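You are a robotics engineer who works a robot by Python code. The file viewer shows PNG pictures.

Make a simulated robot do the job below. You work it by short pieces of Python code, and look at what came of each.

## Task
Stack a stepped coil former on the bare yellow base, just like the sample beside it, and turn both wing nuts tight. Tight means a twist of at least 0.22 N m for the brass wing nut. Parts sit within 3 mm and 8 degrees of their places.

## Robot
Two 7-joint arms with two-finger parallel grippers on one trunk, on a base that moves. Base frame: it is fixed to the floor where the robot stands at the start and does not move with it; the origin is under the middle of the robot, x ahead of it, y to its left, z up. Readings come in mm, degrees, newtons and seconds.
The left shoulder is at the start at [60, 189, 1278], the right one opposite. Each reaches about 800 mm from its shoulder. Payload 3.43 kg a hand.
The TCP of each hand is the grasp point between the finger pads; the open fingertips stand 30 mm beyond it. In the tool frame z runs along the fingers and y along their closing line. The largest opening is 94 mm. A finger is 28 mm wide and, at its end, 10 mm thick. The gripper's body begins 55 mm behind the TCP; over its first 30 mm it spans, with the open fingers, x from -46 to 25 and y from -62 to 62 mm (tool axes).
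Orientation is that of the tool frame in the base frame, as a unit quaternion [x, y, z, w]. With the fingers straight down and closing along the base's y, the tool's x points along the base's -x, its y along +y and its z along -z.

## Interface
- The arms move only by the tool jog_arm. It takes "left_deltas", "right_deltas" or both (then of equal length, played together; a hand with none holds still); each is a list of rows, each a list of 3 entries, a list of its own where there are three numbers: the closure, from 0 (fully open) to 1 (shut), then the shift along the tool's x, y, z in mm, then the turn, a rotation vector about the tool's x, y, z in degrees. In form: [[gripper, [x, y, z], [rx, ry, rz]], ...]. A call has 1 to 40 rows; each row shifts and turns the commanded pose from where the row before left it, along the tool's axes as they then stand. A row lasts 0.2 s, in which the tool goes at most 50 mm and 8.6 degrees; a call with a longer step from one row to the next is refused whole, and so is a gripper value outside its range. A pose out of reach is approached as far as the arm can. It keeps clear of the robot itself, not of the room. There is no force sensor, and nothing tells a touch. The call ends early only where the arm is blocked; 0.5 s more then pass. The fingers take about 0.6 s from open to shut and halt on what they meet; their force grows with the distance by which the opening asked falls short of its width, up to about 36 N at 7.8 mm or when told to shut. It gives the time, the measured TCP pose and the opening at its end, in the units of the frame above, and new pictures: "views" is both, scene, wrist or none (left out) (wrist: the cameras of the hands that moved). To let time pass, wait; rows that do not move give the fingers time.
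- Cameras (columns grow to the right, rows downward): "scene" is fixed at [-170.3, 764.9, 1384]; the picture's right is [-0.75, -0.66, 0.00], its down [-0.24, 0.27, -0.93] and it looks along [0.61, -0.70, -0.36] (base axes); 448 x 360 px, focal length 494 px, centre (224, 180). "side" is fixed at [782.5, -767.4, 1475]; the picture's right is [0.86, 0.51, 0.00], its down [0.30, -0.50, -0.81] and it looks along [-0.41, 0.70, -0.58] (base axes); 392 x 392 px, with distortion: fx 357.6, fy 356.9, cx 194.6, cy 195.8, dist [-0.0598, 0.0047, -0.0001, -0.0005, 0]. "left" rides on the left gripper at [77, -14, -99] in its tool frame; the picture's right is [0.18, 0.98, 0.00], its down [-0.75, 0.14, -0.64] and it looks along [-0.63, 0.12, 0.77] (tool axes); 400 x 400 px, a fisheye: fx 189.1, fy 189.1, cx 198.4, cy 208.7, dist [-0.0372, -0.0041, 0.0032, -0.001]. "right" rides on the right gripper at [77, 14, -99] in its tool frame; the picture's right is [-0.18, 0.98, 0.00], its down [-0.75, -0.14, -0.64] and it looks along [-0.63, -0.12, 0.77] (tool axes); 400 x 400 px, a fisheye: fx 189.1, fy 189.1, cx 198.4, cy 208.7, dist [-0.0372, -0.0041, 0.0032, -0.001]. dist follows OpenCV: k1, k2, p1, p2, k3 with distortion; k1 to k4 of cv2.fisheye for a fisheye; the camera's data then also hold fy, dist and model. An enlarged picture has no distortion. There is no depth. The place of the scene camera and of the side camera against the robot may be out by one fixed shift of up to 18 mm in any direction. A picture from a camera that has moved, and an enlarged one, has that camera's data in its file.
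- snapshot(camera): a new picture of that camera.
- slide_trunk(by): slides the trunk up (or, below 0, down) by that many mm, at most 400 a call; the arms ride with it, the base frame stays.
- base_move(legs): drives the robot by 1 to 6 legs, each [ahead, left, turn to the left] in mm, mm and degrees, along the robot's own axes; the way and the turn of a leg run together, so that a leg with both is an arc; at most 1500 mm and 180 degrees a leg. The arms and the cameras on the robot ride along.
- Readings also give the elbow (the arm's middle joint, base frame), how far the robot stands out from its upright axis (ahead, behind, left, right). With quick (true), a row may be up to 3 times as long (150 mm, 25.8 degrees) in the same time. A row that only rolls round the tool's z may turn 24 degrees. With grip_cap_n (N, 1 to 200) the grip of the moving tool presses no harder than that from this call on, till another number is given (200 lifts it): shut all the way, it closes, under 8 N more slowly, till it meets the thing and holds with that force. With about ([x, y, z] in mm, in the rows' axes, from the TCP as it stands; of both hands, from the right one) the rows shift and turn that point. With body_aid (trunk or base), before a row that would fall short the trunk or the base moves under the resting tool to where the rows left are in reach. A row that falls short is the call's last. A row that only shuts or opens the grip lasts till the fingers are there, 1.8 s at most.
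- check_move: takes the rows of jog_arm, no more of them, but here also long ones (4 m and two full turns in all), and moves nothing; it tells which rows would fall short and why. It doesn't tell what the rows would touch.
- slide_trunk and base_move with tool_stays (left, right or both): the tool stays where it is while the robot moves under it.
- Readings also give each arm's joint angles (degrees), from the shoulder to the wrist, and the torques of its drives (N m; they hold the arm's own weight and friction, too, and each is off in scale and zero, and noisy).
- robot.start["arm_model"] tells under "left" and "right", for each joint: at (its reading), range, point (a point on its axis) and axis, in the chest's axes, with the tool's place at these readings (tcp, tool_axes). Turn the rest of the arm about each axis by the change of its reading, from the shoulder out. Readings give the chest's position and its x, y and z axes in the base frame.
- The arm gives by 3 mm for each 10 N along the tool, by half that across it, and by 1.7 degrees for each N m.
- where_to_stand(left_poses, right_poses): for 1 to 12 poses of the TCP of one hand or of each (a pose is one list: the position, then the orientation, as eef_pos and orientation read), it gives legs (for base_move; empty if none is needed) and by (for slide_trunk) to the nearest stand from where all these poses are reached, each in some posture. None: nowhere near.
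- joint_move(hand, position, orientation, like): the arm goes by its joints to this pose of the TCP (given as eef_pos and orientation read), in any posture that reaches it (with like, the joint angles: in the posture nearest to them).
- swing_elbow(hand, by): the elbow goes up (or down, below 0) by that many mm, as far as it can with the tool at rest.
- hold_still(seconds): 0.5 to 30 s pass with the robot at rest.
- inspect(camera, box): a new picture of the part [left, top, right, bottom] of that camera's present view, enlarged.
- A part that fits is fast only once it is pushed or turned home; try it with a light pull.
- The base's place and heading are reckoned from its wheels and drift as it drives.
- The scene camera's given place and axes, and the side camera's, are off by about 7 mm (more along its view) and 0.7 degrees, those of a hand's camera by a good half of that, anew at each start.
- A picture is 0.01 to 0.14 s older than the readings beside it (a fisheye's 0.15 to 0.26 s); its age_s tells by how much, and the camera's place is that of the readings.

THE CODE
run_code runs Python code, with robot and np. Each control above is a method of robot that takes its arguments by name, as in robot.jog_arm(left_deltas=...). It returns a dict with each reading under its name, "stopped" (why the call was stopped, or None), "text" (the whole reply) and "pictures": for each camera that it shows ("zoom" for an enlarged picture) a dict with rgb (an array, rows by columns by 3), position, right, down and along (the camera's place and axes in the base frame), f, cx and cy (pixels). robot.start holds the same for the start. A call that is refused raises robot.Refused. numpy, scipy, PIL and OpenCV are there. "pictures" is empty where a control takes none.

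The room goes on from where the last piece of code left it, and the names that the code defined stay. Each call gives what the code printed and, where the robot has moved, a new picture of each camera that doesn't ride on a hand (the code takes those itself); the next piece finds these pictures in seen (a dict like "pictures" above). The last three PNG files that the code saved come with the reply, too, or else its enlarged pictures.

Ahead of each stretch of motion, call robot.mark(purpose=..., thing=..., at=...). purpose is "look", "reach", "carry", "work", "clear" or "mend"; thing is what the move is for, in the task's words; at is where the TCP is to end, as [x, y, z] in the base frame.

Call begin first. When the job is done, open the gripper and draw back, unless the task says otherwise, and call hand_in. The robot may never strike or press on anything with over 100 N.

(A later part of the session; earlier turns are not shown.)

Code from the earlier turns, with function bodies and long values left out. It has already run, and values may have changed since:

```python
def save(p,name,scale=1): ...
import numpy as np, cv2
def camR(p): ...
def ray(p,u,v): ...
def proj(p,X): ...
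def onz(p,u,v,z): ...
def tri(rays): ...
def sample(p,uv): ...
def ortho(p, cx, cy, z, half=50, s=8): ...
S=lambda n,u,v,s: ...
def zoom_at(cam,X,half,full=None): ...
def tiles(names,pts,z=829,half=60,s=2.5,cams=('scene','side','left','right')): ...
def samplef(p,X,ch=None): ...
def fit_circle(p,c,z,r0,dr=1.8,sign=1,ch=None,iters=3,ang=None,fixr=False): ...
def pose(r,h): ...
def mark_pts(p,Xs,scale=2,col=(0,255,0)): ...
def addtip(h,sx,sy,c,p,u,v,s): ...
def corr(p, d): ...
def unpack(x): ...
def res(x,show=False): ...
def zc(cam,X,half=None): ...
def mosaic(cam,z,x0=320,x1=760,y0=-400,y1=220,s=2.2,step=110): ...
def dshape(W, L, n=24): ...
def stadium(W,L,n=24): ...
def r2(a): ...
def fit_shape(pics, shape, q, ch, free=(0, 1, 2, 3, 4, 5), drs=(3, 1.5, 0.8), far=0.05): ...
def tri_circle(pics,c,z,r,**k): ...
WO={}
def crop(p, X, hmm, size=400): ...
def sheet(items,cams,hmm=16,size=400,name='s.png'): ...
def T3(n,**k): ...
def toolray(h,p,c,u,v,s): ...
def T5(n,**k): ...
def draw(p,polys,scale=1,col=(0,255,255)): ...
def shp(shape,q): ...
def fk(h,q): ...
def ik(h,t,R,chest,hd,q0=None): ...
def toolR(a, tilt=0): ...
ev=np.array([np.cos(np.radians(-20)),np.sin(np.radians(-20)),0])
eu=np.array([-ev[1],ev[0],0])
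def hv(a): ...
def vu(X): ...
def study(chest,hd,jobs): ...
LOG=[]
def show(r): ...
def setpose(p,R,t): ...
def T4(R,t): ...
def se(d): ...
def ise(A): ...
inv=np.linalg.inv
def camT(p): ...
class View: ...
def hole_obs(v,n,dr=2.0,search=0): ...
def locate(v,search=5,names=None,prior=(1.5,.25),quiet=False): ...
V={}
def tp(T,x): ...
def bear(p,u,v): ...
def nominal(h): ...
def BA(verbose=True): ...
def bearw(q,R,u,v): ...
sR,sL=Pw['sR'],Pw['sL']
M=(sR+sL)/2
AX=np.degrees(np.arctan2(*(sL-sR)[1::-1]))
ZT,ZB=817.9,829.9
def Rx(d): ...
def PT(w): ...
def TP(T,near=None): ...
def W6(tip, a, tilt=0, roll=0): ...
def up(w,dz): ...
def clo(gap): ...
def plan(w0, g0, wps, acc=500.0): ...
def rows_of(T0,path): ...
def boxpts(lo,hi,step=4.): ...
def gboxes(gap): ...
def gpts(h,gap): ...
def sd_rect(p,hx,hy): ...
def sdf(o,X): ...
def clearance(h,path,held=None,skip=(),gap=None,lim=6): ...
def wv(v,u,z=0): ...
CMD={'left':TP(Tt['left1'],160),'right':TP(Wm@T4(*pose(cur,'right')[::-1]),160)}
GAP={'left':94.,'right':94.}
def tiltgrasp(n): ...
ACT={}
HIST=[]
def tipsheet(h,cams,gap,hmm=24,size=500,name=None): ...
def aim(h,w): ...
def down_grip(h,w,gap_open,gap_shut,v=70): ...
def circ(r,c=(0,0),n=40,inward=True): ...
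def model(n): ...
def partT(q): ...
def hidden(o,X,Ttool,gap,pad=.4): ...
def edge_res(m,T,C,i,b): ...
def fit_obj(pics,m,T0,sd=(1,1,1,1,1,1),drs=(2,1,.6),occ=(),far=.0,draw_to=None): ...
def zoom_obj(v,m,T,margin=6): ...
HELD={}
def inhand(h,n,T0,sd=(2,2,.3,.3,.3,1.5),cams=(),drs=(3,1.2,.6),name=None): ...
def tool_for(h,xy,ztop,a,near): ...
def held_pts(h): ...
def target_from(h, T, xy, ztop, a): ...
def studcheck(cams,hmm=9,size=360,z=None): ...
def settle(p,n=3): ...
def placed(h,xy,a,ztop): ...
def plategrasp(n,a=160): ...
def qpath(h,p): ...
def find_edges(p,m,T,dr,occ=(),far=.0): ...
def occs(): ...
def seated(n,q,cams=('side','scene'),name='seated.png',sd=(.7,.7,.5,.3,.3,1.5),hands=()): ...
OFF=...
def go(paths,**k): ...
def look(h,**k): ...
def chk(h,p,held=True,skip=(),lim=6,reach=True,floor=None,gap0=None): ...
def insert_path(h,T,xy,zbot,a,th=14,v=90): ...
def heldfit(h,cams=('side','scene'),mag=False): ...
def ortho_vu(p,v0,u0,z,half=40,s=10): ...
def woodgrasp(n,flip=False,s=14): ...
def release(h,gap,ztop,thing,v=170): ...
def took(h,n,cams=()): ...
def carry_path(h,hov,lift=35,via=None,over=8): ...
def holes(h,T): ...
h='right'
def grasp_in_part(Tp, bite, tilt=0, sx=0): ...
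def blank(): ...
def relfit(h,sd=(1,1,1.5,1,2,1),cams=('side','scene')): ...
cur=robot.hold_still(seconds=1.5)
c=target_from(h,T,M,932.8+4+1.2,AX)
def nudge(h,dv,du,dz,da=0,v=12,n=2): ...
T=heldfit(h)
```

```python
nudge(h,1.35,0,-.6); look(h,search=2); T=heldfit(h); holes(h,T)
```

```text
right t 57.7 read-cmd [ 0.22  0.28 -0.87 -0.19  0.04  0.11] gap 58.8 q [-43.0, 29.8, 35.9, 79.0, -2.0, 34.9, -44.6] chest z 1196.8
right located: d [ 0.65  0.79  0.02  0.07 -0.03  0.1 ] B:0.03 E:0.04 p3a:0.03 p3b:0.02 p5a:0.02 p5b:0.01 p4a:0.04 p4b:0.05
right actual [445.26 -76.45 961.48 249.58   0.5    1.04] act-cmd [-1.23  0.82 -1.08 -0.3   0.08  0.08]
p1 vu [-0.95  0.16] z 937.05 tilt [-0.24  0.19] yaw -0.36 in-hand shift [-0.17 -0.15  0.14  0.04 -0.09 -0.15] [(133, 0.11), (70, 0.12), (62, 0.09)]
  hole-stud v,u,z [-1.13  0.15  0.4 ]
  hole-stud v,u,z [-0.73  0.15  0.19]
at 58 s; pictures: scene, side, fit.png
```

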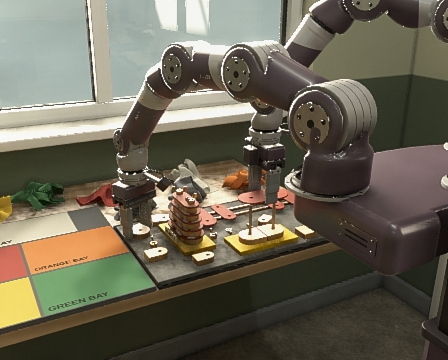

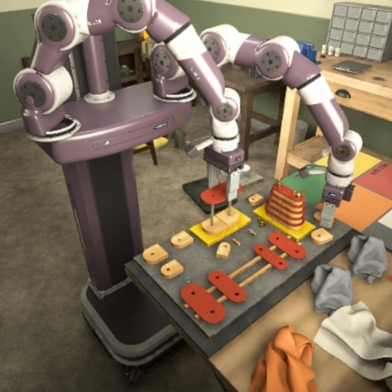

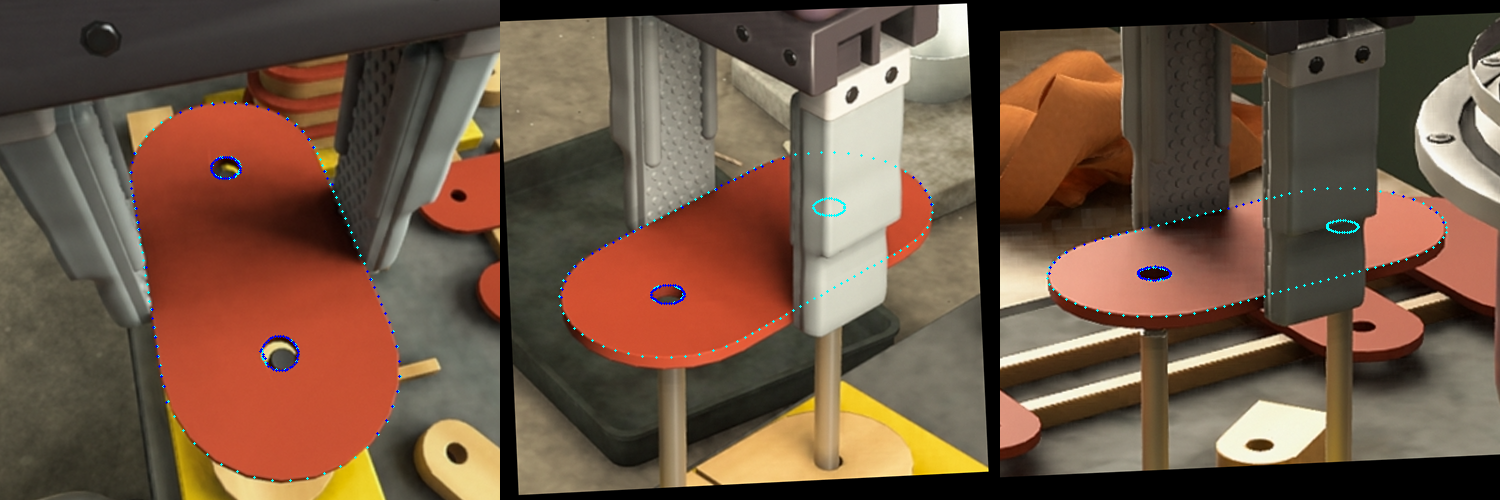

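```python
nudge(h,.4,0,-8,da=.25,v=14); look(h,search=2); T=heldfit(h,mag=True); holes(h,T); print(cur['right_joint torques'])
```

```text
right t 59.0 read-cmd [ 0.04  1.72 -0.67 -0.03  0.14  0.05] gap 58.8 q [-42.9, 31.0, 36.0, 78.2, -2.0, 34.5, -45.2] chest z 1196.8
right located: d [-0.71  0.55 -0.68  0.07  0.05  0.08] B:0.07 E:0.04 p3a:0.03 p3b:0.02 p5a:0.03 p5b:0.03 p4a:0.03 p4b:0.07
right actual [446.93 -76.78 954.7  250.08   0.61   0.95] act-cmd [ 0.06  0.62  0.13 -0.06  0.19 -0.01]
p1 vu [ 0.13 -0.27] z 930.0 tilt [-0.47  0.62] yaw -0.89 in-hand shift [-0.82  0.42 -0.13 -0.29  0.23 -1.17] [(37, 0.12), (14, 0.15), (12, 0.19)]
  hole-stud v,u,z [-0.33 -0.31 -6.41]
  hole-stud v,u,z [ 0.66 -0.32 -7.1 ]
[0.66, -14.35, -9.52, -4.13, -0.02, -0.03, 0.04]
at 59 s; pictures: scene, side, fit.png
```

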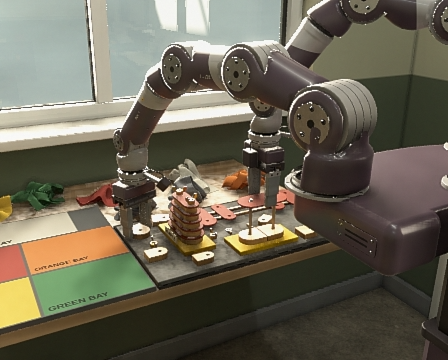

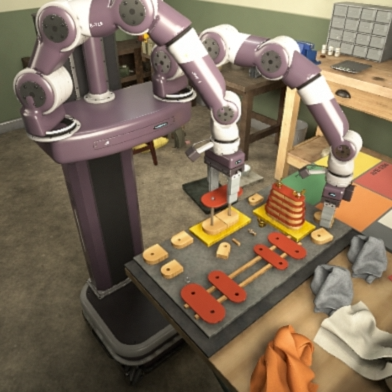

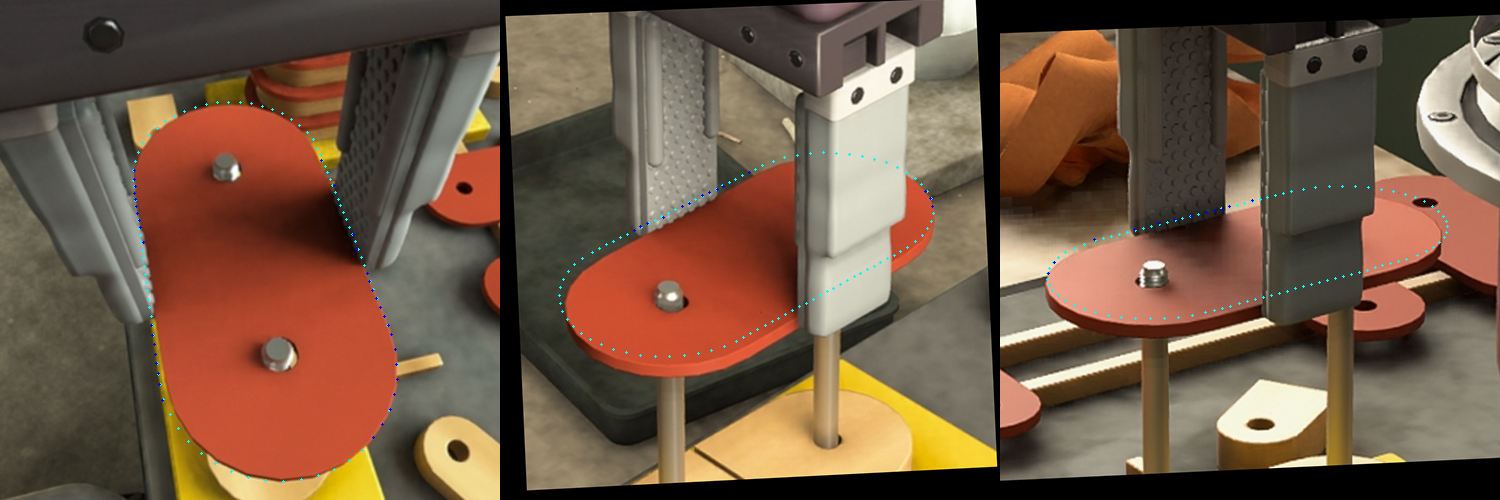

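```python
T=relfit(h,sd=(2,1,3,1,2,1)); print(ise(inv(PT(ACT[h]))@T)); holes(h,T)
Tt_=PT(ACT[h]); vs=View('side'); vc=View('scene')
save(np.hstack([vs.crop(tp(Tt_,[0,-30,28]),25,600)['rgb'],vs.crop(tp(Tt_,[0,30,28]),25,600)['rgb'],vc.crop(tp(Tt_,[0,30,28]),25,600)['rgb']]),'s1.png')
```

```text
p1 in-hand shift [-0.64  0.05 -0.86  1.82  0.36 -0.35] [(90, 0.14), (25, 0.2), (30, 0.1)] gap 58.8
[   1.87   -0.11   25.46    0.39 -179.82    4.05]
  hole-stud v,u,z [ 0.36 -0.15 -7.07]
  hole-stud v,u,z [ 0.43 -0.15 -7.9 ]
at 59 s; pictures: fit.png, s1.png
```

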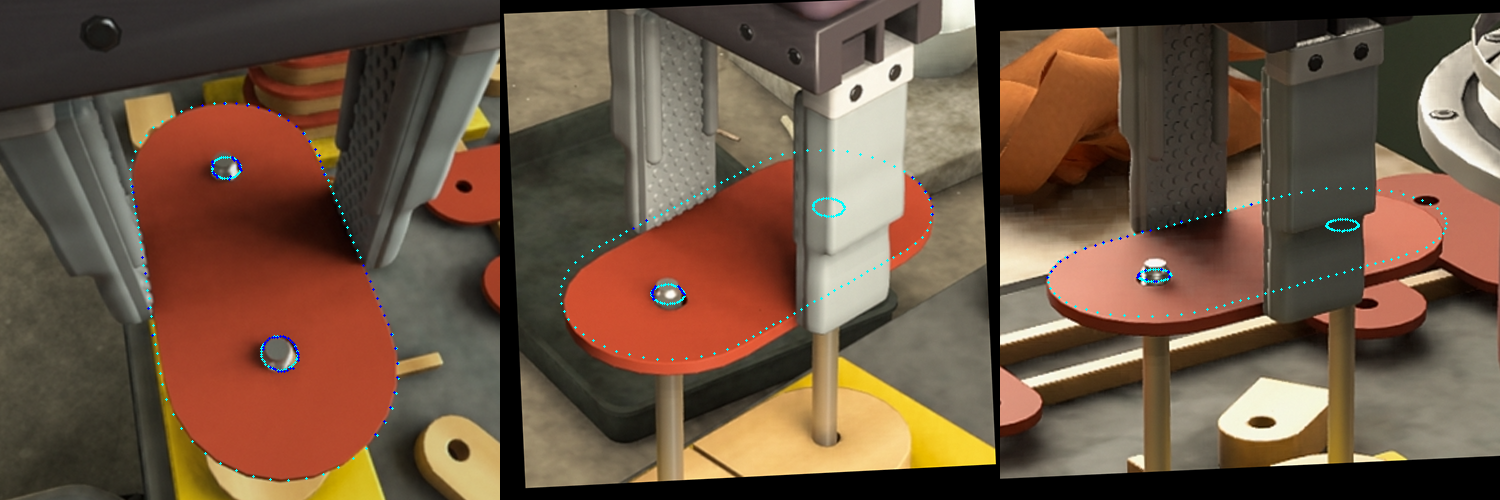

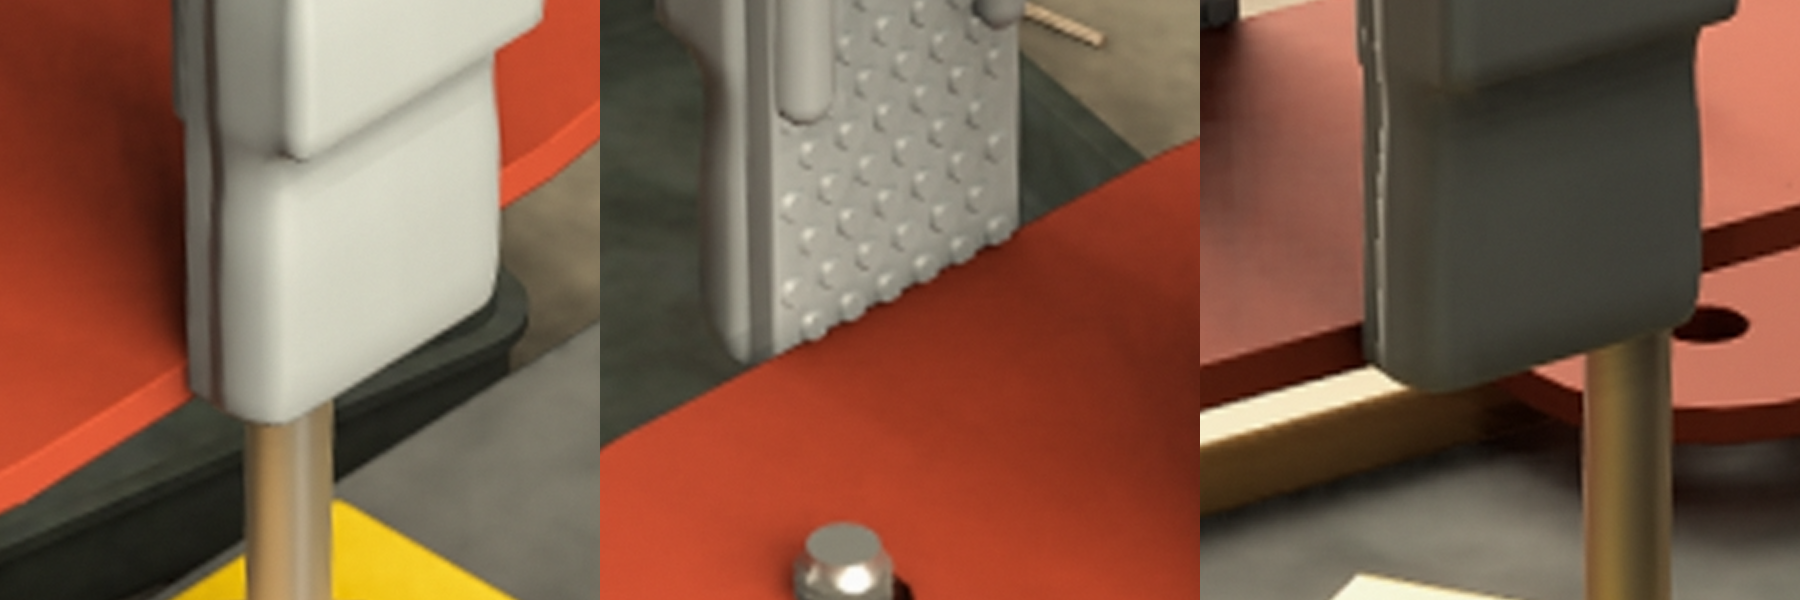

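```python
c=CMD[h].copy(); c[2]-=ACT[h][2]-875.2; c[:3]+=-.2*ev
p=plan(CMD[h],GAP[h],[(up(c,8),GAP[h],90,4),(c,GAP[h],25,0)]); p[:,6]=GAP[h]; print(clearance(h,p+np.r_[OFF[h],0],gap=60))
go({h:settle(p)}); look(h,search=2.5); print(cur['right_joint torques'])
HELD[h]=('p1',HELD[h][1]@se(np.array([-.6,0,-2.2,0,0,0]))); T=relfit(h,sd=(2,1,3,1,2,1)); print(T[2,3],ise(inv(PT(ACT[h]))@T))
```

```text
{'sL': (1.5, 6.0), 'D': (3.8, 6.0), 'G': (3.8, 6.0)}
right t 61.3 read-cmd [ 0.14 -0.15  0.23 -0.12  0.33 -0.08] gap 58.8 q [-42.8, 42.4, 38.2, 72.1, -2.3, 27.0, -44.9] chest z 1196.9
right located: d [ 0.36  0.09 -0.03 -0.12  0.    0.02] B:0.02 E:0.05 p3a:0.02 p3b:0.06 p5a:0.04 p5b:0.01
right actual [446.54 -77.34 875.09 250.1    0.53   0.89] act-cmd [-0.15 -0.01  0.03 -0.03  0.11 -0.07]
[0.92, -13.23, -8.39, -3.41, -0.02, -0.05, 0.05]
p1 in-hand shift [ 0.37 -0.07 -0.23 -0.33 -0.26  0.05] [(92, 0.13), (54, 0.08), (56, 0.12)] gap 58.8
848.0869014041093 [  1.46  -0.21  27.03   0.23 179.52  -0.68]
at 61 s; pictures: scene, side, fit.png
```

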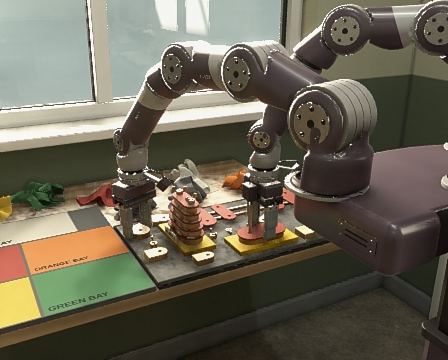

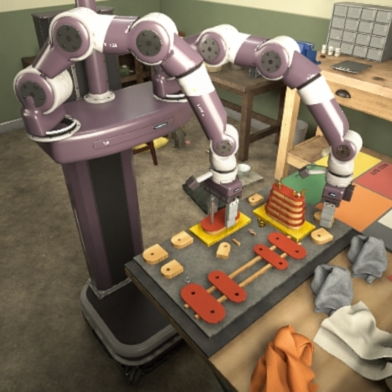

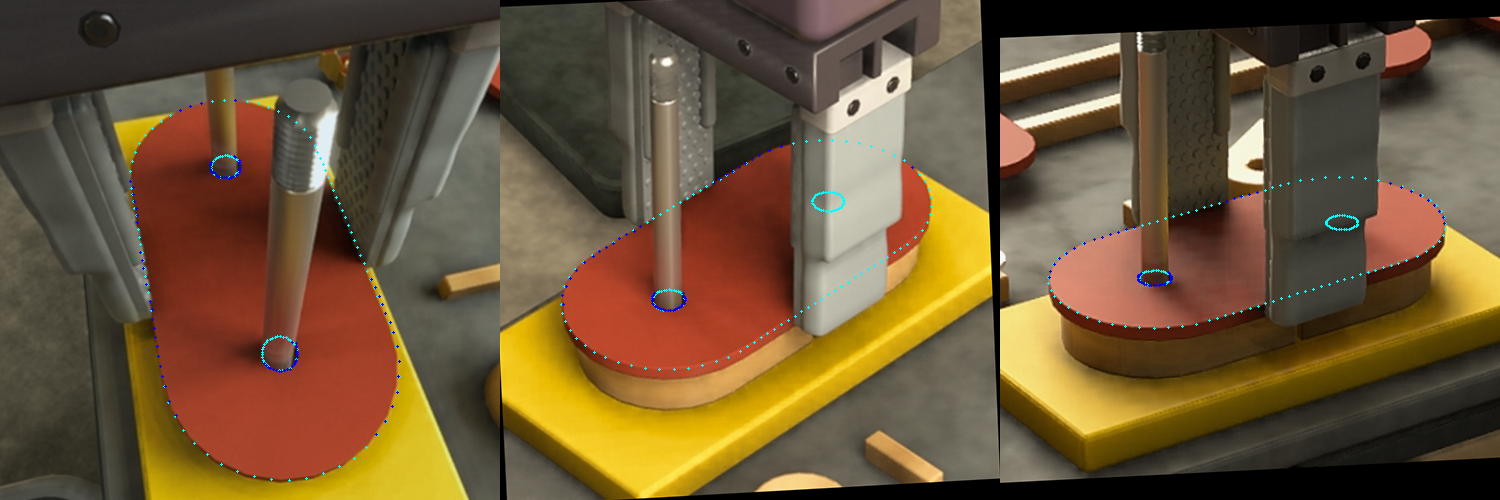

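```python
placed('right',M,AX,ZB+18); release('right',68,980,'widest red plate')
MEAN={'right':np.array([-.6,.1,-.3,-.08,-.1,.1]),'left':np.array([-.9,.7,0,-.05,.05,-.05])}
def usemean(h): OFF[h]=MEAN[h].copy(); ACT[h]=CMD[h]+OFF[h]
usemean('right'); gA=woodgrasp('A'); pre=aim('right',up(gA,26))
pR=plan(CMD['right'],68,[(np.r_[wv(-15,-110,975),250,0,0],58,200,60),(up(pre,25),56,200,20),(pre,56,90,0)]); chk('right',pR,held=False,lim=12,floor=5)
h='left'; A_=HELD[h][1]; print(ise(A_))
HELD[h]=('I',T4(np.diag([-1.,1,-1]),[A_[0,3],0,A_[2,3]-.3])); usemean(h)
hov=aim(h,tool_for(h,sL,932.8+14+9,AX+180,70)); print(hov)
c0=CMD[h]; a_=c0.copy(); a_[:3]+=-22*ev; a_[2]=995; a_[3]-=15
pL=plan(c0,GAP[h],[(up(c0,30),GAP[h],120,15),(a_,GAP[h],200,35),(up(hov,14),GAP[h],200,10),(hov,GAP[h],40,0)]); chk(h,pL,lim=15)
```

```text
right 6 rows; near: {'sL': (2.0, 0.0), 'p1': (3.7, 1.25)}
right t 63.2 read-cmd [ 2.73  1.66 -0.   -0.03  0.14  0.05] gap 67.9 q [-42.9, 28.2, 34.5, 79.5, -1.7, 37.4, -45.6] chest z 1196.8
right 10 rows; near: {}
[ 13.72  -0.42  19.12  -1.68 179.89  -0.01]
[453.44 -62.25 974.62  69.94  -0.05   0.05]
left 21 rows; near: {'tray': (3.6, 0.0), 'held-tray': (0.7, 0.0), 'held-sL': (9.0, 21.0)}
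Traceback (most recent call last):
  File "code62", line 11, in <module>
    pL=plan(c0,GAP[h],[(up(c0,30),GAP[h],120,15),(a_,GAP[h],200,35),(up(hov,14),GAP[h],200,10),(hov,GAP[h],40,0)]); chk(h,pL,lim=15)
                                                                                                                    ~~~^^^^^^^^^^^^^
RuntimeError: left hand would fall short: row 17, 18, 19, 20, 21 (row 17: the arm would meet the other arm; short by 21.0 mm and 8.0 degrees; no clear posture reaches the last pose from here; it does with the base 100.0 mm ahead and 0.0 to the left; it does with the tool turned by [-10.0, -28.0, 0.0] degrees about the base axes; with body_aid the robot looks for a place from which the rows are in reach)
at 63 s; pictures: scene, side
```

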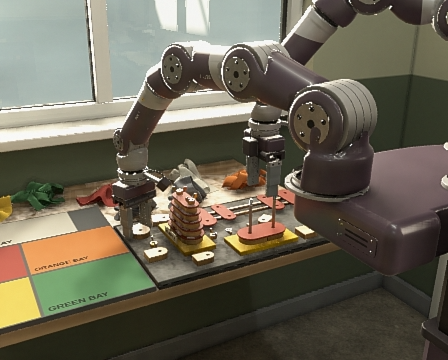

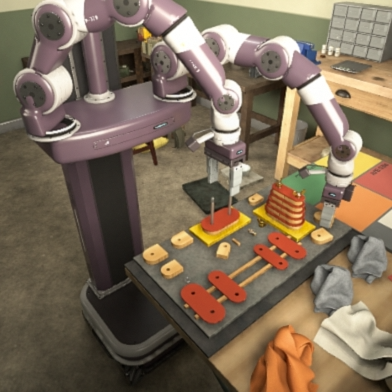

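```python
def check2(paths,delay={}):
    n=max(len(p)+delay.get(h,0) for h,p in paths.items()); A={}
    for h,p in paths.items():
        p=np.vstack([np.tile(np.r_[CMD[h],GAP[h]],(delay.get(h,0),1)),p]); p=np.vstack([p,np.tile(p[-1],(n-len(p),1))]); A[h+'_deltas']=rows_of(PT(CMD[h]),p[:40])
    t=robot.check_move(**A)['text']
    if 'every row is in reach' not in t: raise RuntimeError(t)
_plan=plan
def plan(w0,g0,wps,acc=500.):
    p=_plan(w0,g0,wps,acc); p[:,6]=np.round(p[:,6],3); return p
GAP={k:round(v,3) for k,v in GAP.items()}; pL[:,6]=np.round(pL[:,6],3); pR[:,6]=np.round(pR[:,6],3)
check2({'left':pL,'right':pR})
robot.mark(purpose='carry',thing='46 mm wood half',at=list(np.round(hov[:3])))
go({'left':settle(pL),'right':pR})
v=look(h); save(v.raw,h+'.png',2); T=relfit(h,sd=(1,.4,1,.4,.5,.7))
def hole(h,T,X): d=tp(T,[0,0,-14])-X; print('  hole-stud v,u,z',np.array([d@ev,d@eu,d[2]]),'tilt',np.degrees([T[:3,2]@ev,T[:3,2]@eu]),'yaw',((np.degrees(np.arctan2(T[1,0],T[0,0]))-AX+90)%180-90).round(2))
hole(h,T,sL)
```

```text
left t 68.8 read-cmd [-0.08  1.99 -0.82  0.33 -0.23  0.15] gap 45.1 q [-12.7, 20.9, 28.2, 111.1, 0.8, 19.9, -78.2] chest z 1195.4
right t 68.8 read-cmd [-2.23 -1.36 -0.4   0.02  0.06  0.13] gap 56.4 q [-16.6, 24.5, 51.5, 95.0, -1.3, 8.9, -71.9] chest z 1195.4
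left located: d [ 1.3   0.32  0.15 -0.07  0.01  0.16] B:0.01 F:0.02 p3a:0.01 p3b:0.02 p5a:0.01 p5b:0.01 p4b:0.03
left actual [453.65 -61.83 974.94  70.2   -0.34   0.11] act-cmd [ 0.21  0.42  0.32  0.25 -0.29  0.06]
I in-hand shift [-1.03  0.55 -0.08  0.01 -0.28  0.16] [(22, 0.19), (4, 0.04), (14, 0.07)] gap 45.1
  hole-stud v,u,z [1.55 0.88 9.2 ] tilt [0.1  0.62] yaw 0.46
at 69 s; pictures: scene, side, left.png, fit.png
```

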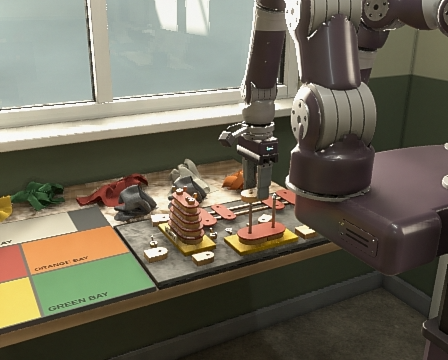

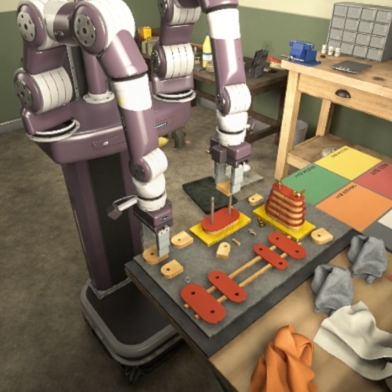

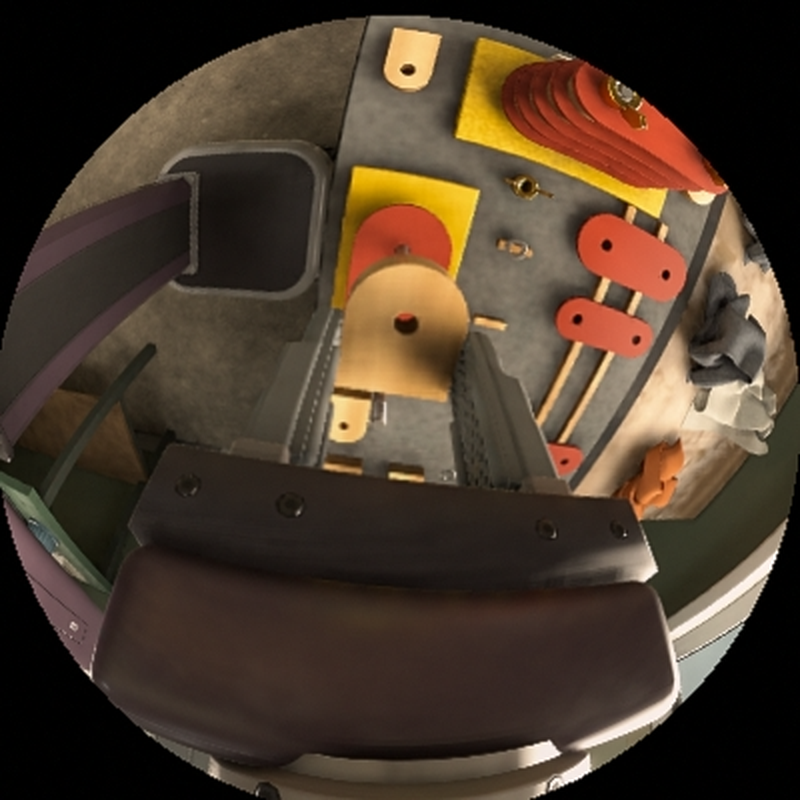

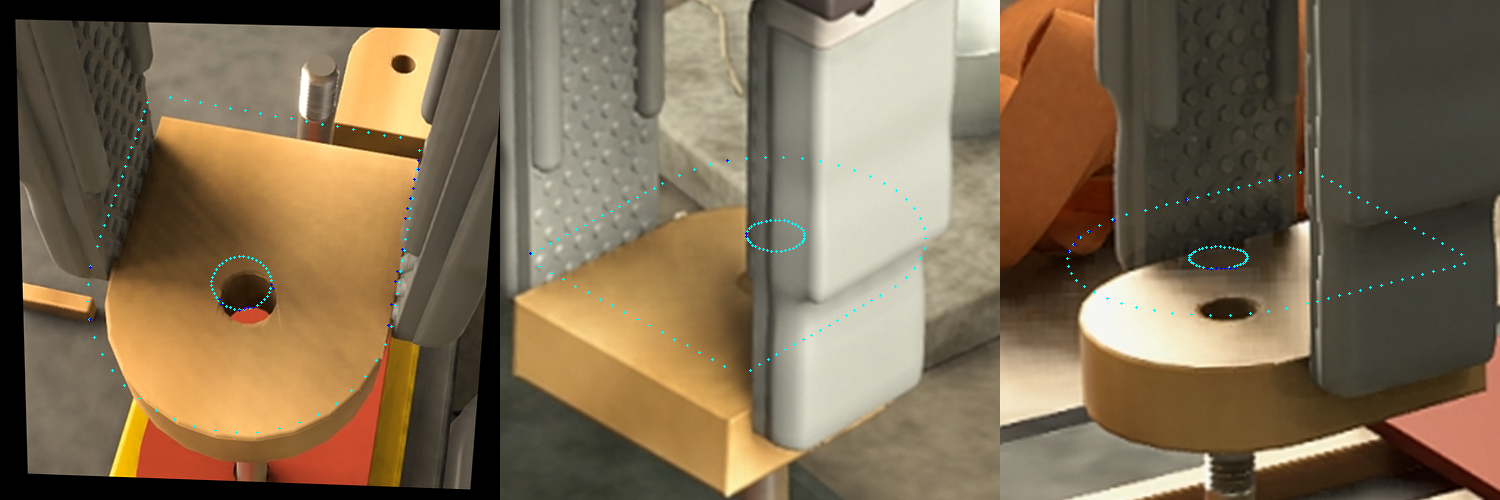

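```python
qs=[v_.crop(tp(T,[8,0,-7]),36,700) for v_ in (V['left'],View('side'),View('scene'))]
m=model('I'); best=None
pics=[zoom_obj(v_,m,T@se(np.array([0,0,-7,0,0,0]))) for v_ in (V['left'],View('side'),View('scene'))]
for dz in (-6,-7.5,-9):
    ims=[]; T1,x,e,sg=fit_obj(pics,m,T@se(np.array([1,-.5,dz,0,0,0])),(2,1,2,1,2,1),(2,1,.6),occ=occs(),far=-.02,draw_to=ims); print(x,e)
    if best is None or sum(k[0] for k in e)>best[0]: best=(sum(k[0] for k in e),T1,ims)
T=best[1]; save(np.hstack(best[2]),'fit.png'); hole(h,T,sL); print(ise(inv(PT(ACT[h]))@T))
print(cur['text'])
```

```text
[-0.21 -0.05 -0.1  -0.06  0.82  0.48] [(54, 0.11), (8, 0.15), (16, 0.15)]
[ 0.47 -0.03 -1.12 -1.07 -2.07 -0.16] [(60, 0.12), (28, 0.14), (49, 0.05)]
[ 0.49  0.01  0.36 -1.1  -2.02 -0.19] [(63, 0.13), (28, 0.14), (49, 0.06)]
  hole-stud v,u,z [ 0.79 -1.2   0.59] tilt [1.2  2.64] yaw 0.3
[ 13.21   0.06  27.53  -0.05 177.7    1.7 ]
time_s: 68.8
left_eef_pos: [453.2, -61.7, 973.8]
left_orientation: [0.819, 0.574, -0.003, 0.0]
left_finger_gap: 45.1
left_joint angles: [-12.7, 20.9, 28.2, 111.1, 0.8, 19.9, -78.2]
left_joint torques: [0.13, -10.23, -7.54, -2.45, -0.08, 0.01, 0.06]
left_elbow: [345.0, 4.3, 1422.1]
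right_eef_pos: [357.6, -260.2, 877.8]
right_orientation: [-0.574, 0.819, -0.001, -0.001]
right_finger_gap: 56.4
right_joint angles: [-16.6, 24.5, 51.5, 95.0, -1.3, 8.9, -71.9]
right_joint torques: [0.61, -11.17, -7.4, -1.9, 0.06, 0.02, 0.04]
right_elbow: [278.7, -254.8, 1344.9]
left joints allow a turn about the tool's z of: [90.0, -250.0]
right joints allow a turn about the tool's z of: [240.0, -100.0]
trunk travel left (down, up): [-765.0, 225.0]
robot x, y, heading: [56.7, -44.4, -19.8]
stands out: [425.0, 258.0, 267.0, 270.0]
chest position: [60.8, -44.1, 1195.4]
chest axes: [[0.9402, -0.3405, -0.0015], [0.3405, 0.9402, -0.0001], [0.0015, -0.0005, 1.0]]
at 69 s; pictures: fit.png
```

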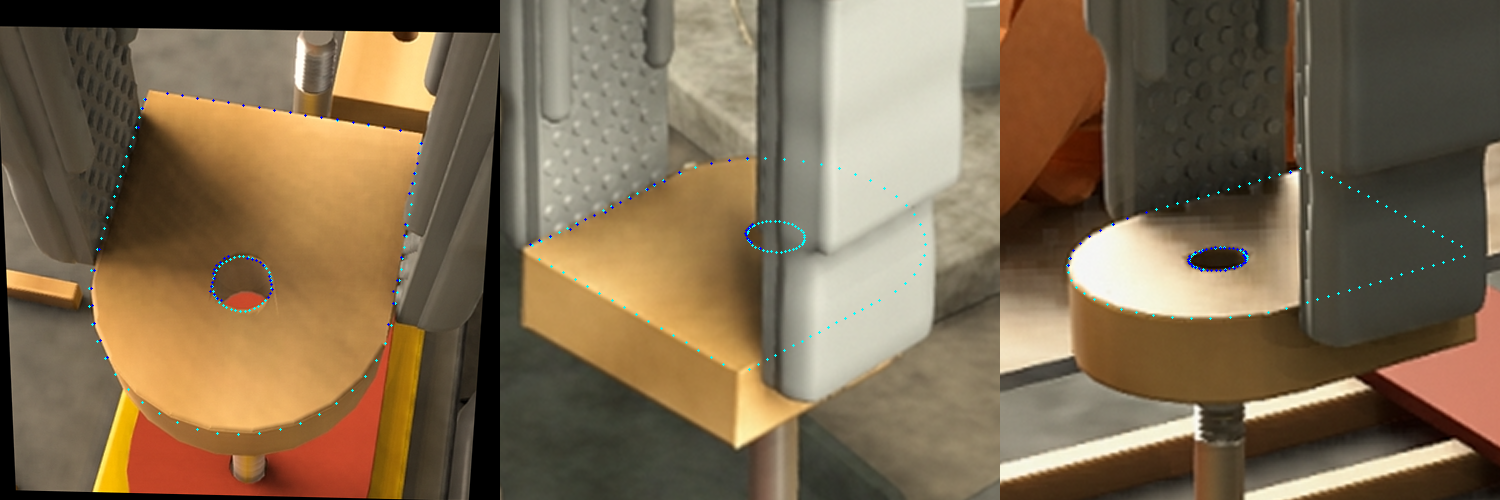

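```python
HELD[h]=('I',inv(PT(ACT[h]))@T)
nudge(h,-.6,1.0,0); look(h,search=2); T=relfit(h,sd=(.6,.3,.6,.5,.7,.5)); hole(h,T,sL)
```

```text
left t 69.5 read-cmd [ 0.44  2.25 -0.72  0.33 -0.23  0.15] gap 45.1 q [-12.4, 20.7, 28.2, 111.2, 0.8, 19.9, -78.5] chest z 1195.4
left located: d [-0.02 -0.69 -1.07 -0.11  0.02  0.06] B:0.02 F:0.04 p3a:0.02 p3b:0.04 p5a:0.03 p5b:0.03 p4b:0.02
left actual [453.64 -58.57 975.21  70.25  -0.36   0.12] act-cmd [ 0.43  2.54  0.59  0.31 -0.31  0.07]
I in-hand shift [ 0.26  0.09 -0.06  0.14  0.29  0.06] [(75, 0.14), (30, 0.17), (51, 0.09)] gap 45.1
  hole-stud v,u,z [-0.22  1.66  0.8 ] tilt [1.06 2.36] yaw 0.41
at 70 s; pictures: scene, side, fit.png
```

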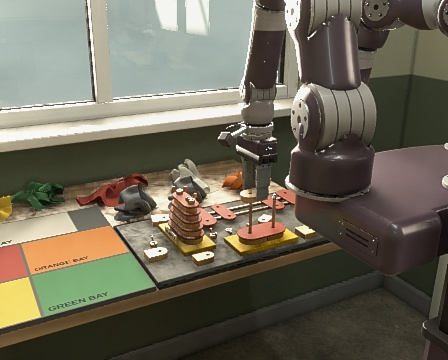

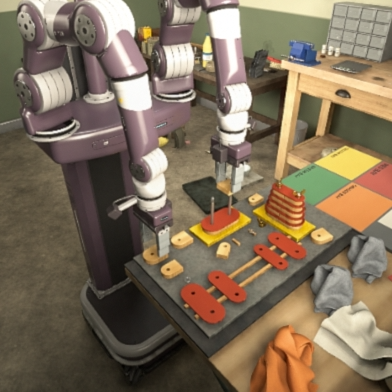

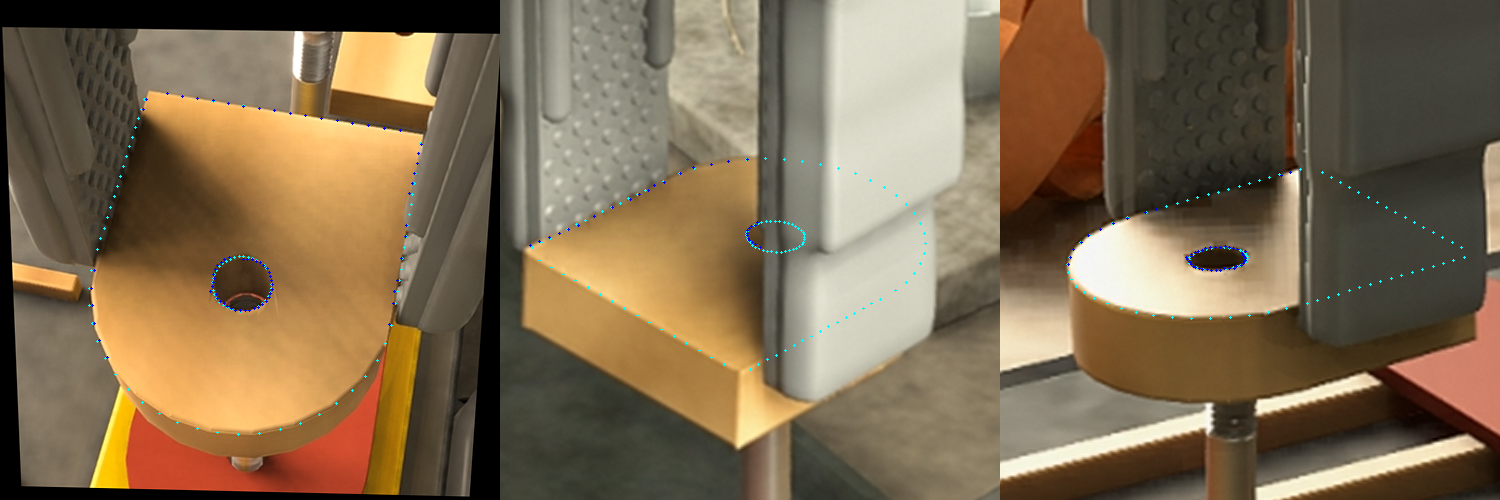

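```python
nudge(h,.1,-.45,0); look(h,search=2); T=relfit(h,sd=(.6,.3,.6,.5,.7,.5)); hole(h,T,sL)
```

```text
left t 70.2 read-cmd [ 1.    1.11 -0.22  0.23 -0.23  0.15] gap 45.1 q [-12.6, 20.8, 28.1, 111.1, 0.8, 20.0, -78.3] chest z 1195.4
left located: d [-0.23 -0.04 -0.92 -0.05  0.01  0.04] B:0.02 F:0.01 p3a:0.01 p3b:0.03 p5a:0.03 p5b:0.02 p4b:0.03
left actual [453.75 -59.63 975.44  70.19  -0.31   0.13] act-cmd [ 0.6   1.94  0.82  0.25 -0.26  0.08]
I in-hand shift [ 0.27  0.06 -0.06  0.2   0.3   0.03] [(75, 0.15), (30, 0.1), (48, 0.08)] gap 45.1
  hole-stud v,u,z [0.23 0.74 1.05] tilt [1.02 2.3 ] yaw 0.32
at 70 s; pictures: scene, side, fit.png
```

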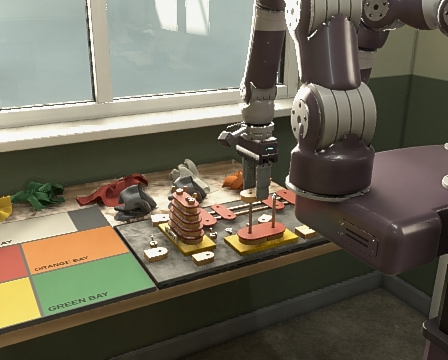

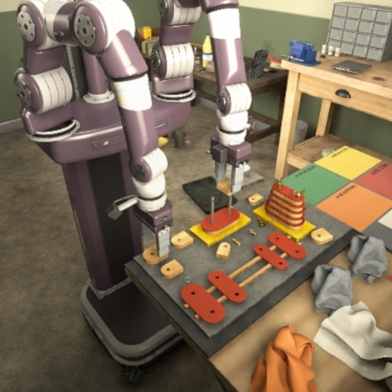

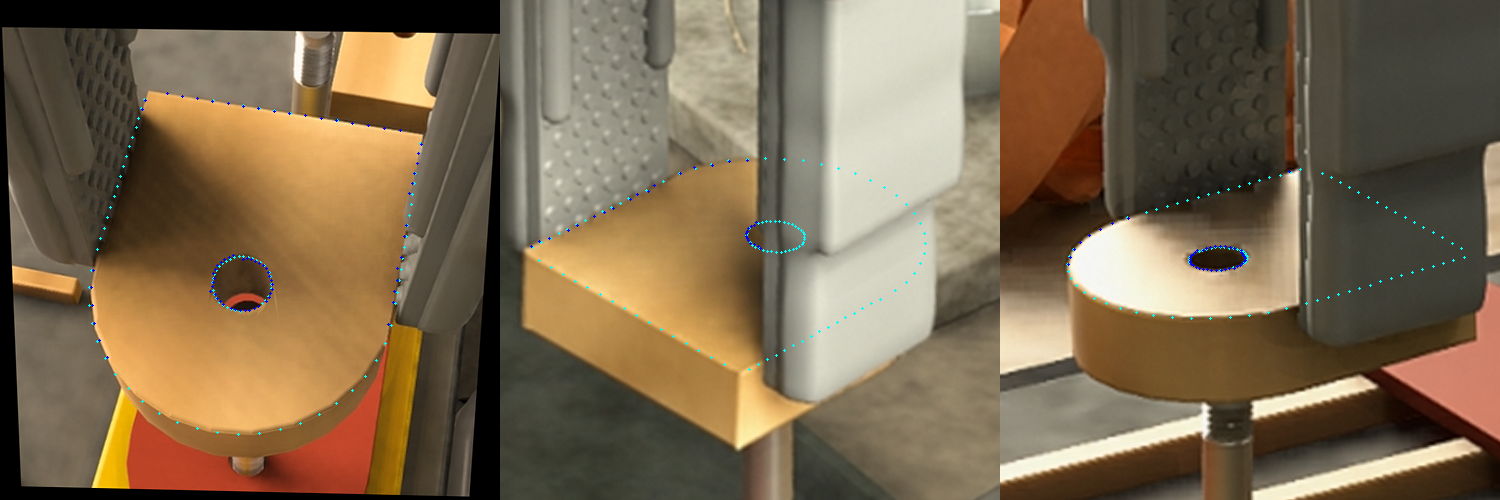

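```python
def slide(h,T,th,zbot,dv=0,du=0,da=0,v=90):
    z0=tp(T,[0,0,-th])[2]; c=CMD[h].copy(); c[:3]+=dv*ev+du*eu; c[3]+=da; w=lambda zb: up(c,zb-z0); g=GAP[h]; wps=[]
    if z0>928: wps.append((w(max(927,zbot)),g,15,2))
    if zbot<915: wps.append((w(zbot+6),g,v,4))
    if zbot<927: wps.append((w(zbot),g,22,0))
    return plan(CMD[h],g,wps)
p=slide(h,T,14,ZB+18+.1,dv=-.1,du=-.5,da=-.3); chk(h,p,skip=('held-sL',),lim=5)
go({h:settle(p)}); look(h,search=2.5); T=relfit(h,sd=(1,.4,2,1,2,.7)); hole(h,T,np.r_[sL[:2],ZB+18]); print(cur['left_joint torques'])
```

```text
left 9 rows; near: {'held-p1': (-1.0, 9.0), 'held-G': (3.0, 9.0)}
left t 72.7 read-cmd [ 1.07  0.44  2.59  0.05 -0.07  0.17] gap 45.1 q [-12.9, 33.7, 33.5, 103.6, 1.3, 9.4, -79.1] chest z 1195.3
left located: d [-0.12 -0.78 -0.53 -0.03  0.02 -0.03] F:0.02 p3a:0.02 p3b:0.05 p5a:0.05 p5b:0.00
left actual [453.41 -61.32 891.5   69.79  -0.17   0.27] act-cmd [ 0.52  0.67  2.69  0.14 -0.12  0.22]
I in-hand shift [ 0.29  0.2  -0.15 -0.15  0.32 -0.11] [(56, 0.14), (28, 0.21), (35, 0.06)] gap 45.1
  hole-stud v,u,z [ 0.53 -0.89  1.91] tilt [1.52 2.14] yaw -0.23
[-0.36, -11.83, -8.14, -2.31, 0.06, -0.38, -0.02]
at 73 s; pictures: scene, side, fit.png
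```

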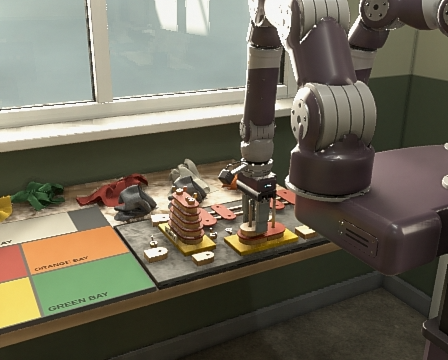

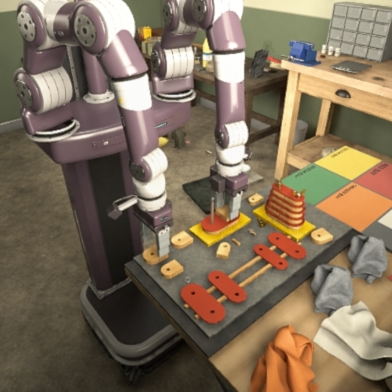

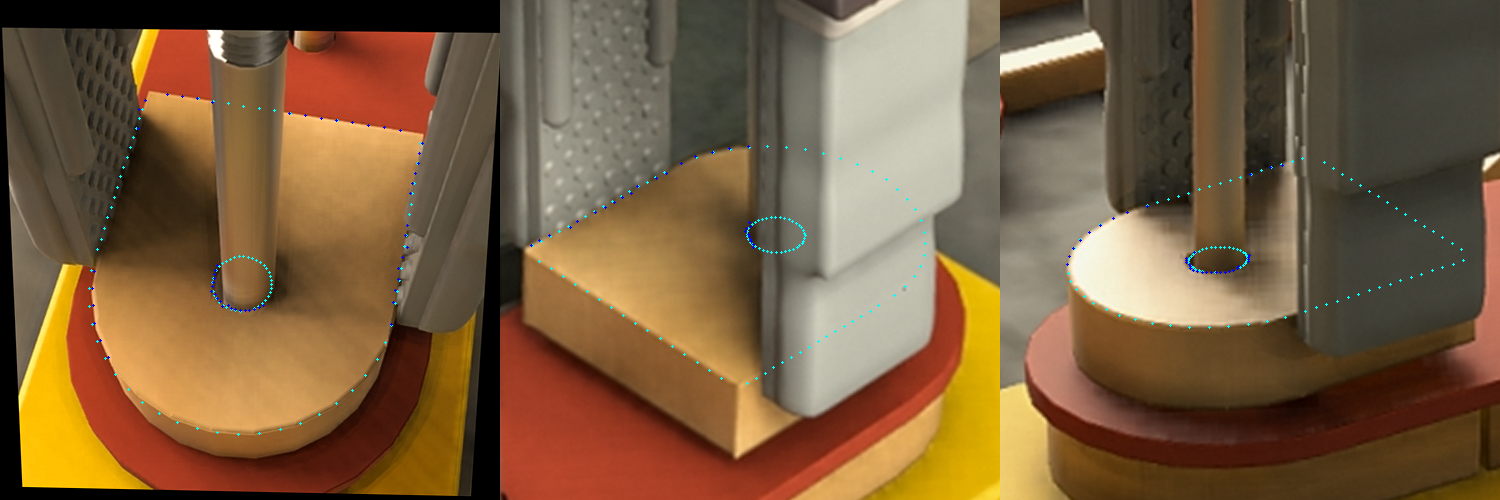

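```python
nudge(h,0,.5,-1.0,n=0)
placed('left',sL,AX+180,ZB+32); release('left',56,978,'46 mm wood half')
usemean('left')
TI=seated('I',[*sL[:2],ZB+32,AX+180])
v=look('right'); save(v.raw,'right.png',2); print(ACT['right']-gA)
```

```text
left t 73.2 read-cmd [ 0.7   1.07  1.19  0.05 -0.14  0.08] gap 45.1 q [-12.7, 33.9, 33.7, 103.5, 1.5, 9.0, -79.4] chest z 1195.4
left 6 rows; near: {}
left t 74.9 read-cmd [ 1.99  1.48  0.5   0.05 -0.07  0.17] gap 56.1 q [-12.7, 20.0, 28.2, 111.0, 0.6, 20.9, -78.5] chest z 1195.3
I seated: off (part axes) [-0.07  0.51 -0.19  0.18 -0.19 -0.26] sd [0.1  0.13 0.05 0.21 0.18 0.26] [(32, 0.04), (35, 0.05)]
right located: d [ 0.52 -0.42 -0.85 -0.02 -0.    0.11] A:0.04 B:0.02 C:0.04 p4a:0.04 p4b:0.02 p2a:0.04 p2b:0.01
right actual [ 358.19 -259.06  878.63  250.19    0.11   -0.03] act-cmd [-2.56 -1.29  0.43 -0.05  0.01  0.07]
[-1.96 -1.39 26.73  0.03  0.11 -0.03]
at 75 s; pictures: scene, side, seated.png, right.png
```

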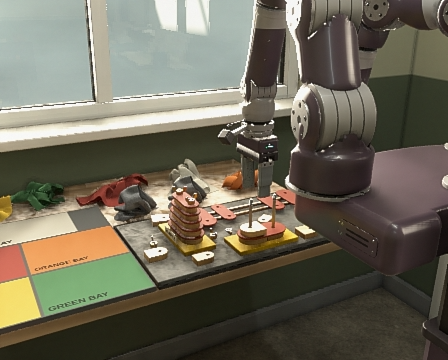

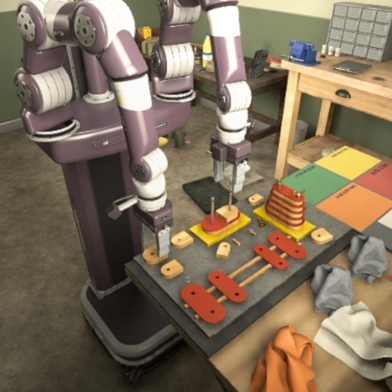

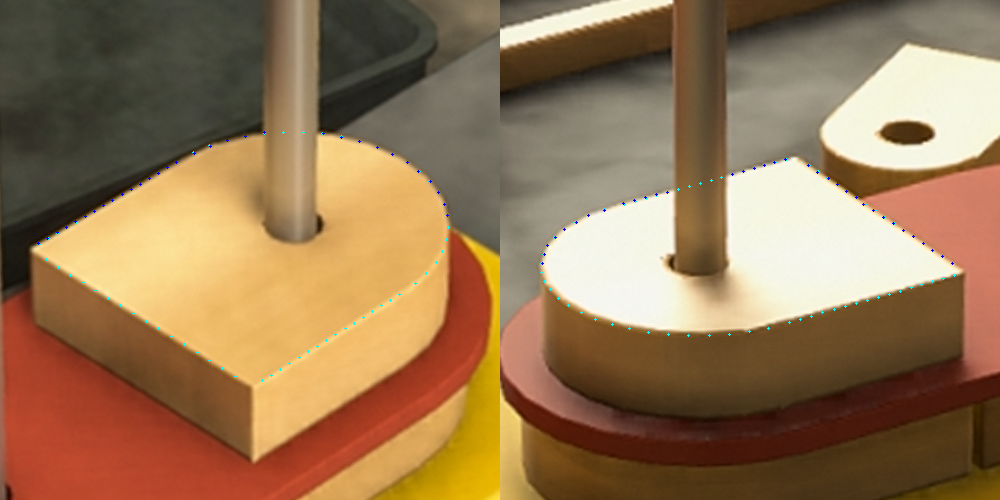

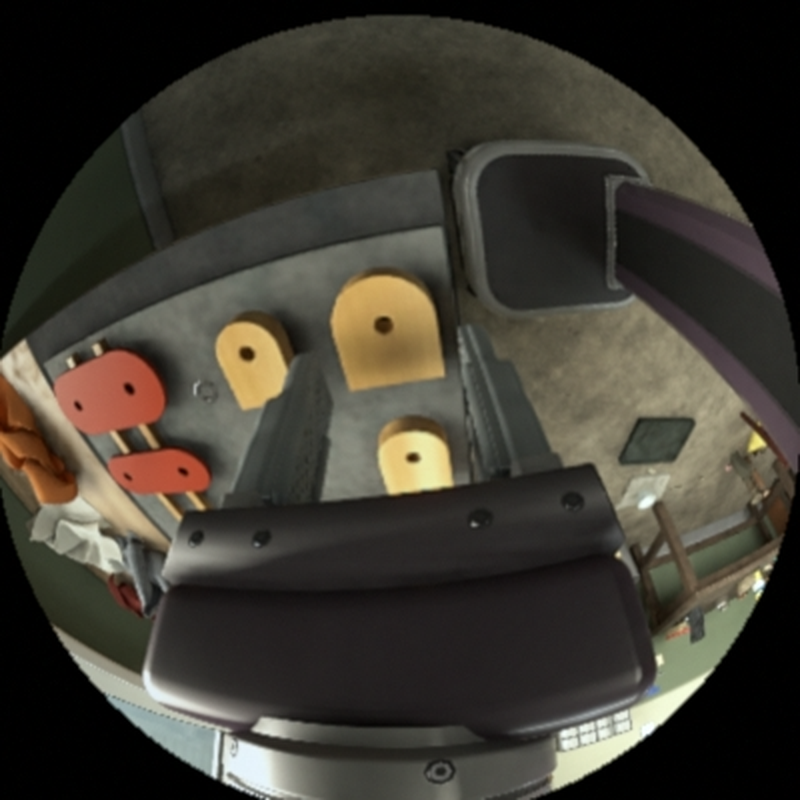

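```python
gA=woodgrasp('A'); gA[2]-=1
OFF['right'][:3]=[-1.8,-.7,.6]; ACT['right']=CMD['right']+OFF['right']
pR=down_grip('right',gA,56,0); chk('right',pR[:-1],held=False,lim=6,reach=False)
q=WO['J']; t=q[:3]+5.8*hv(q[3]); t[2]=ZT+4.5; gJ=W6(t,q[3]+90,4); print(gJ,clearance('left',[np.r_[gJ,62]],lim=15))
h='left'; OFF[h][:3]=[-.9,1.8,0]; ACT[h]=CMD[h]+OFF[h]; pre=aim(h,up(gJ,26)); b=pre.copy(); b[:3]+=-12*ev-25*eu; b[2]=965; b[4]=0
pL=plan(CMD[h],GAP[h],[(np.r_[wv(110,70,985),110,0,0],60,200,60),(b,62,200,35),(pre,62,110,0)]); chk(h,pL,held=False,lim=20,floor=8); print(qpath(h,pL))
```

```text
right 4 rows; near: {'A': (4.9, 1.75), 'tray': (3.0, 3.0)}
[699.3    8.7  852.33 147.87   4.     0.  ] {'tray': (3.5, 0.0), 'sbase': (7.7, 0.0), 'snb': (9.5, 0.0), 'J': (5.2, 0.0)}
left 16 rows; near: {'sL': (16.8, 2.25), 'snb': (11.9, 8.5), 'J': (16.4, 16.0)}
[[-13  24  22 113   0  20 -76   0]
 [ -9  31  15 110   0  24 -67   0]
 [ -5  37  10 103   0  30 -55   0]
 [ -2  43   7  95   0  35 -44   0]
 [  2  49   5  85   0  40 -33   0]
 [  5  56   3  75   0  46 -22   0]
 [  6  66   2  65  -1  49 -18   0]
 [  7  75   0  56  -2  52 -19   0]]
at 75 s; pictures: scene, side
```

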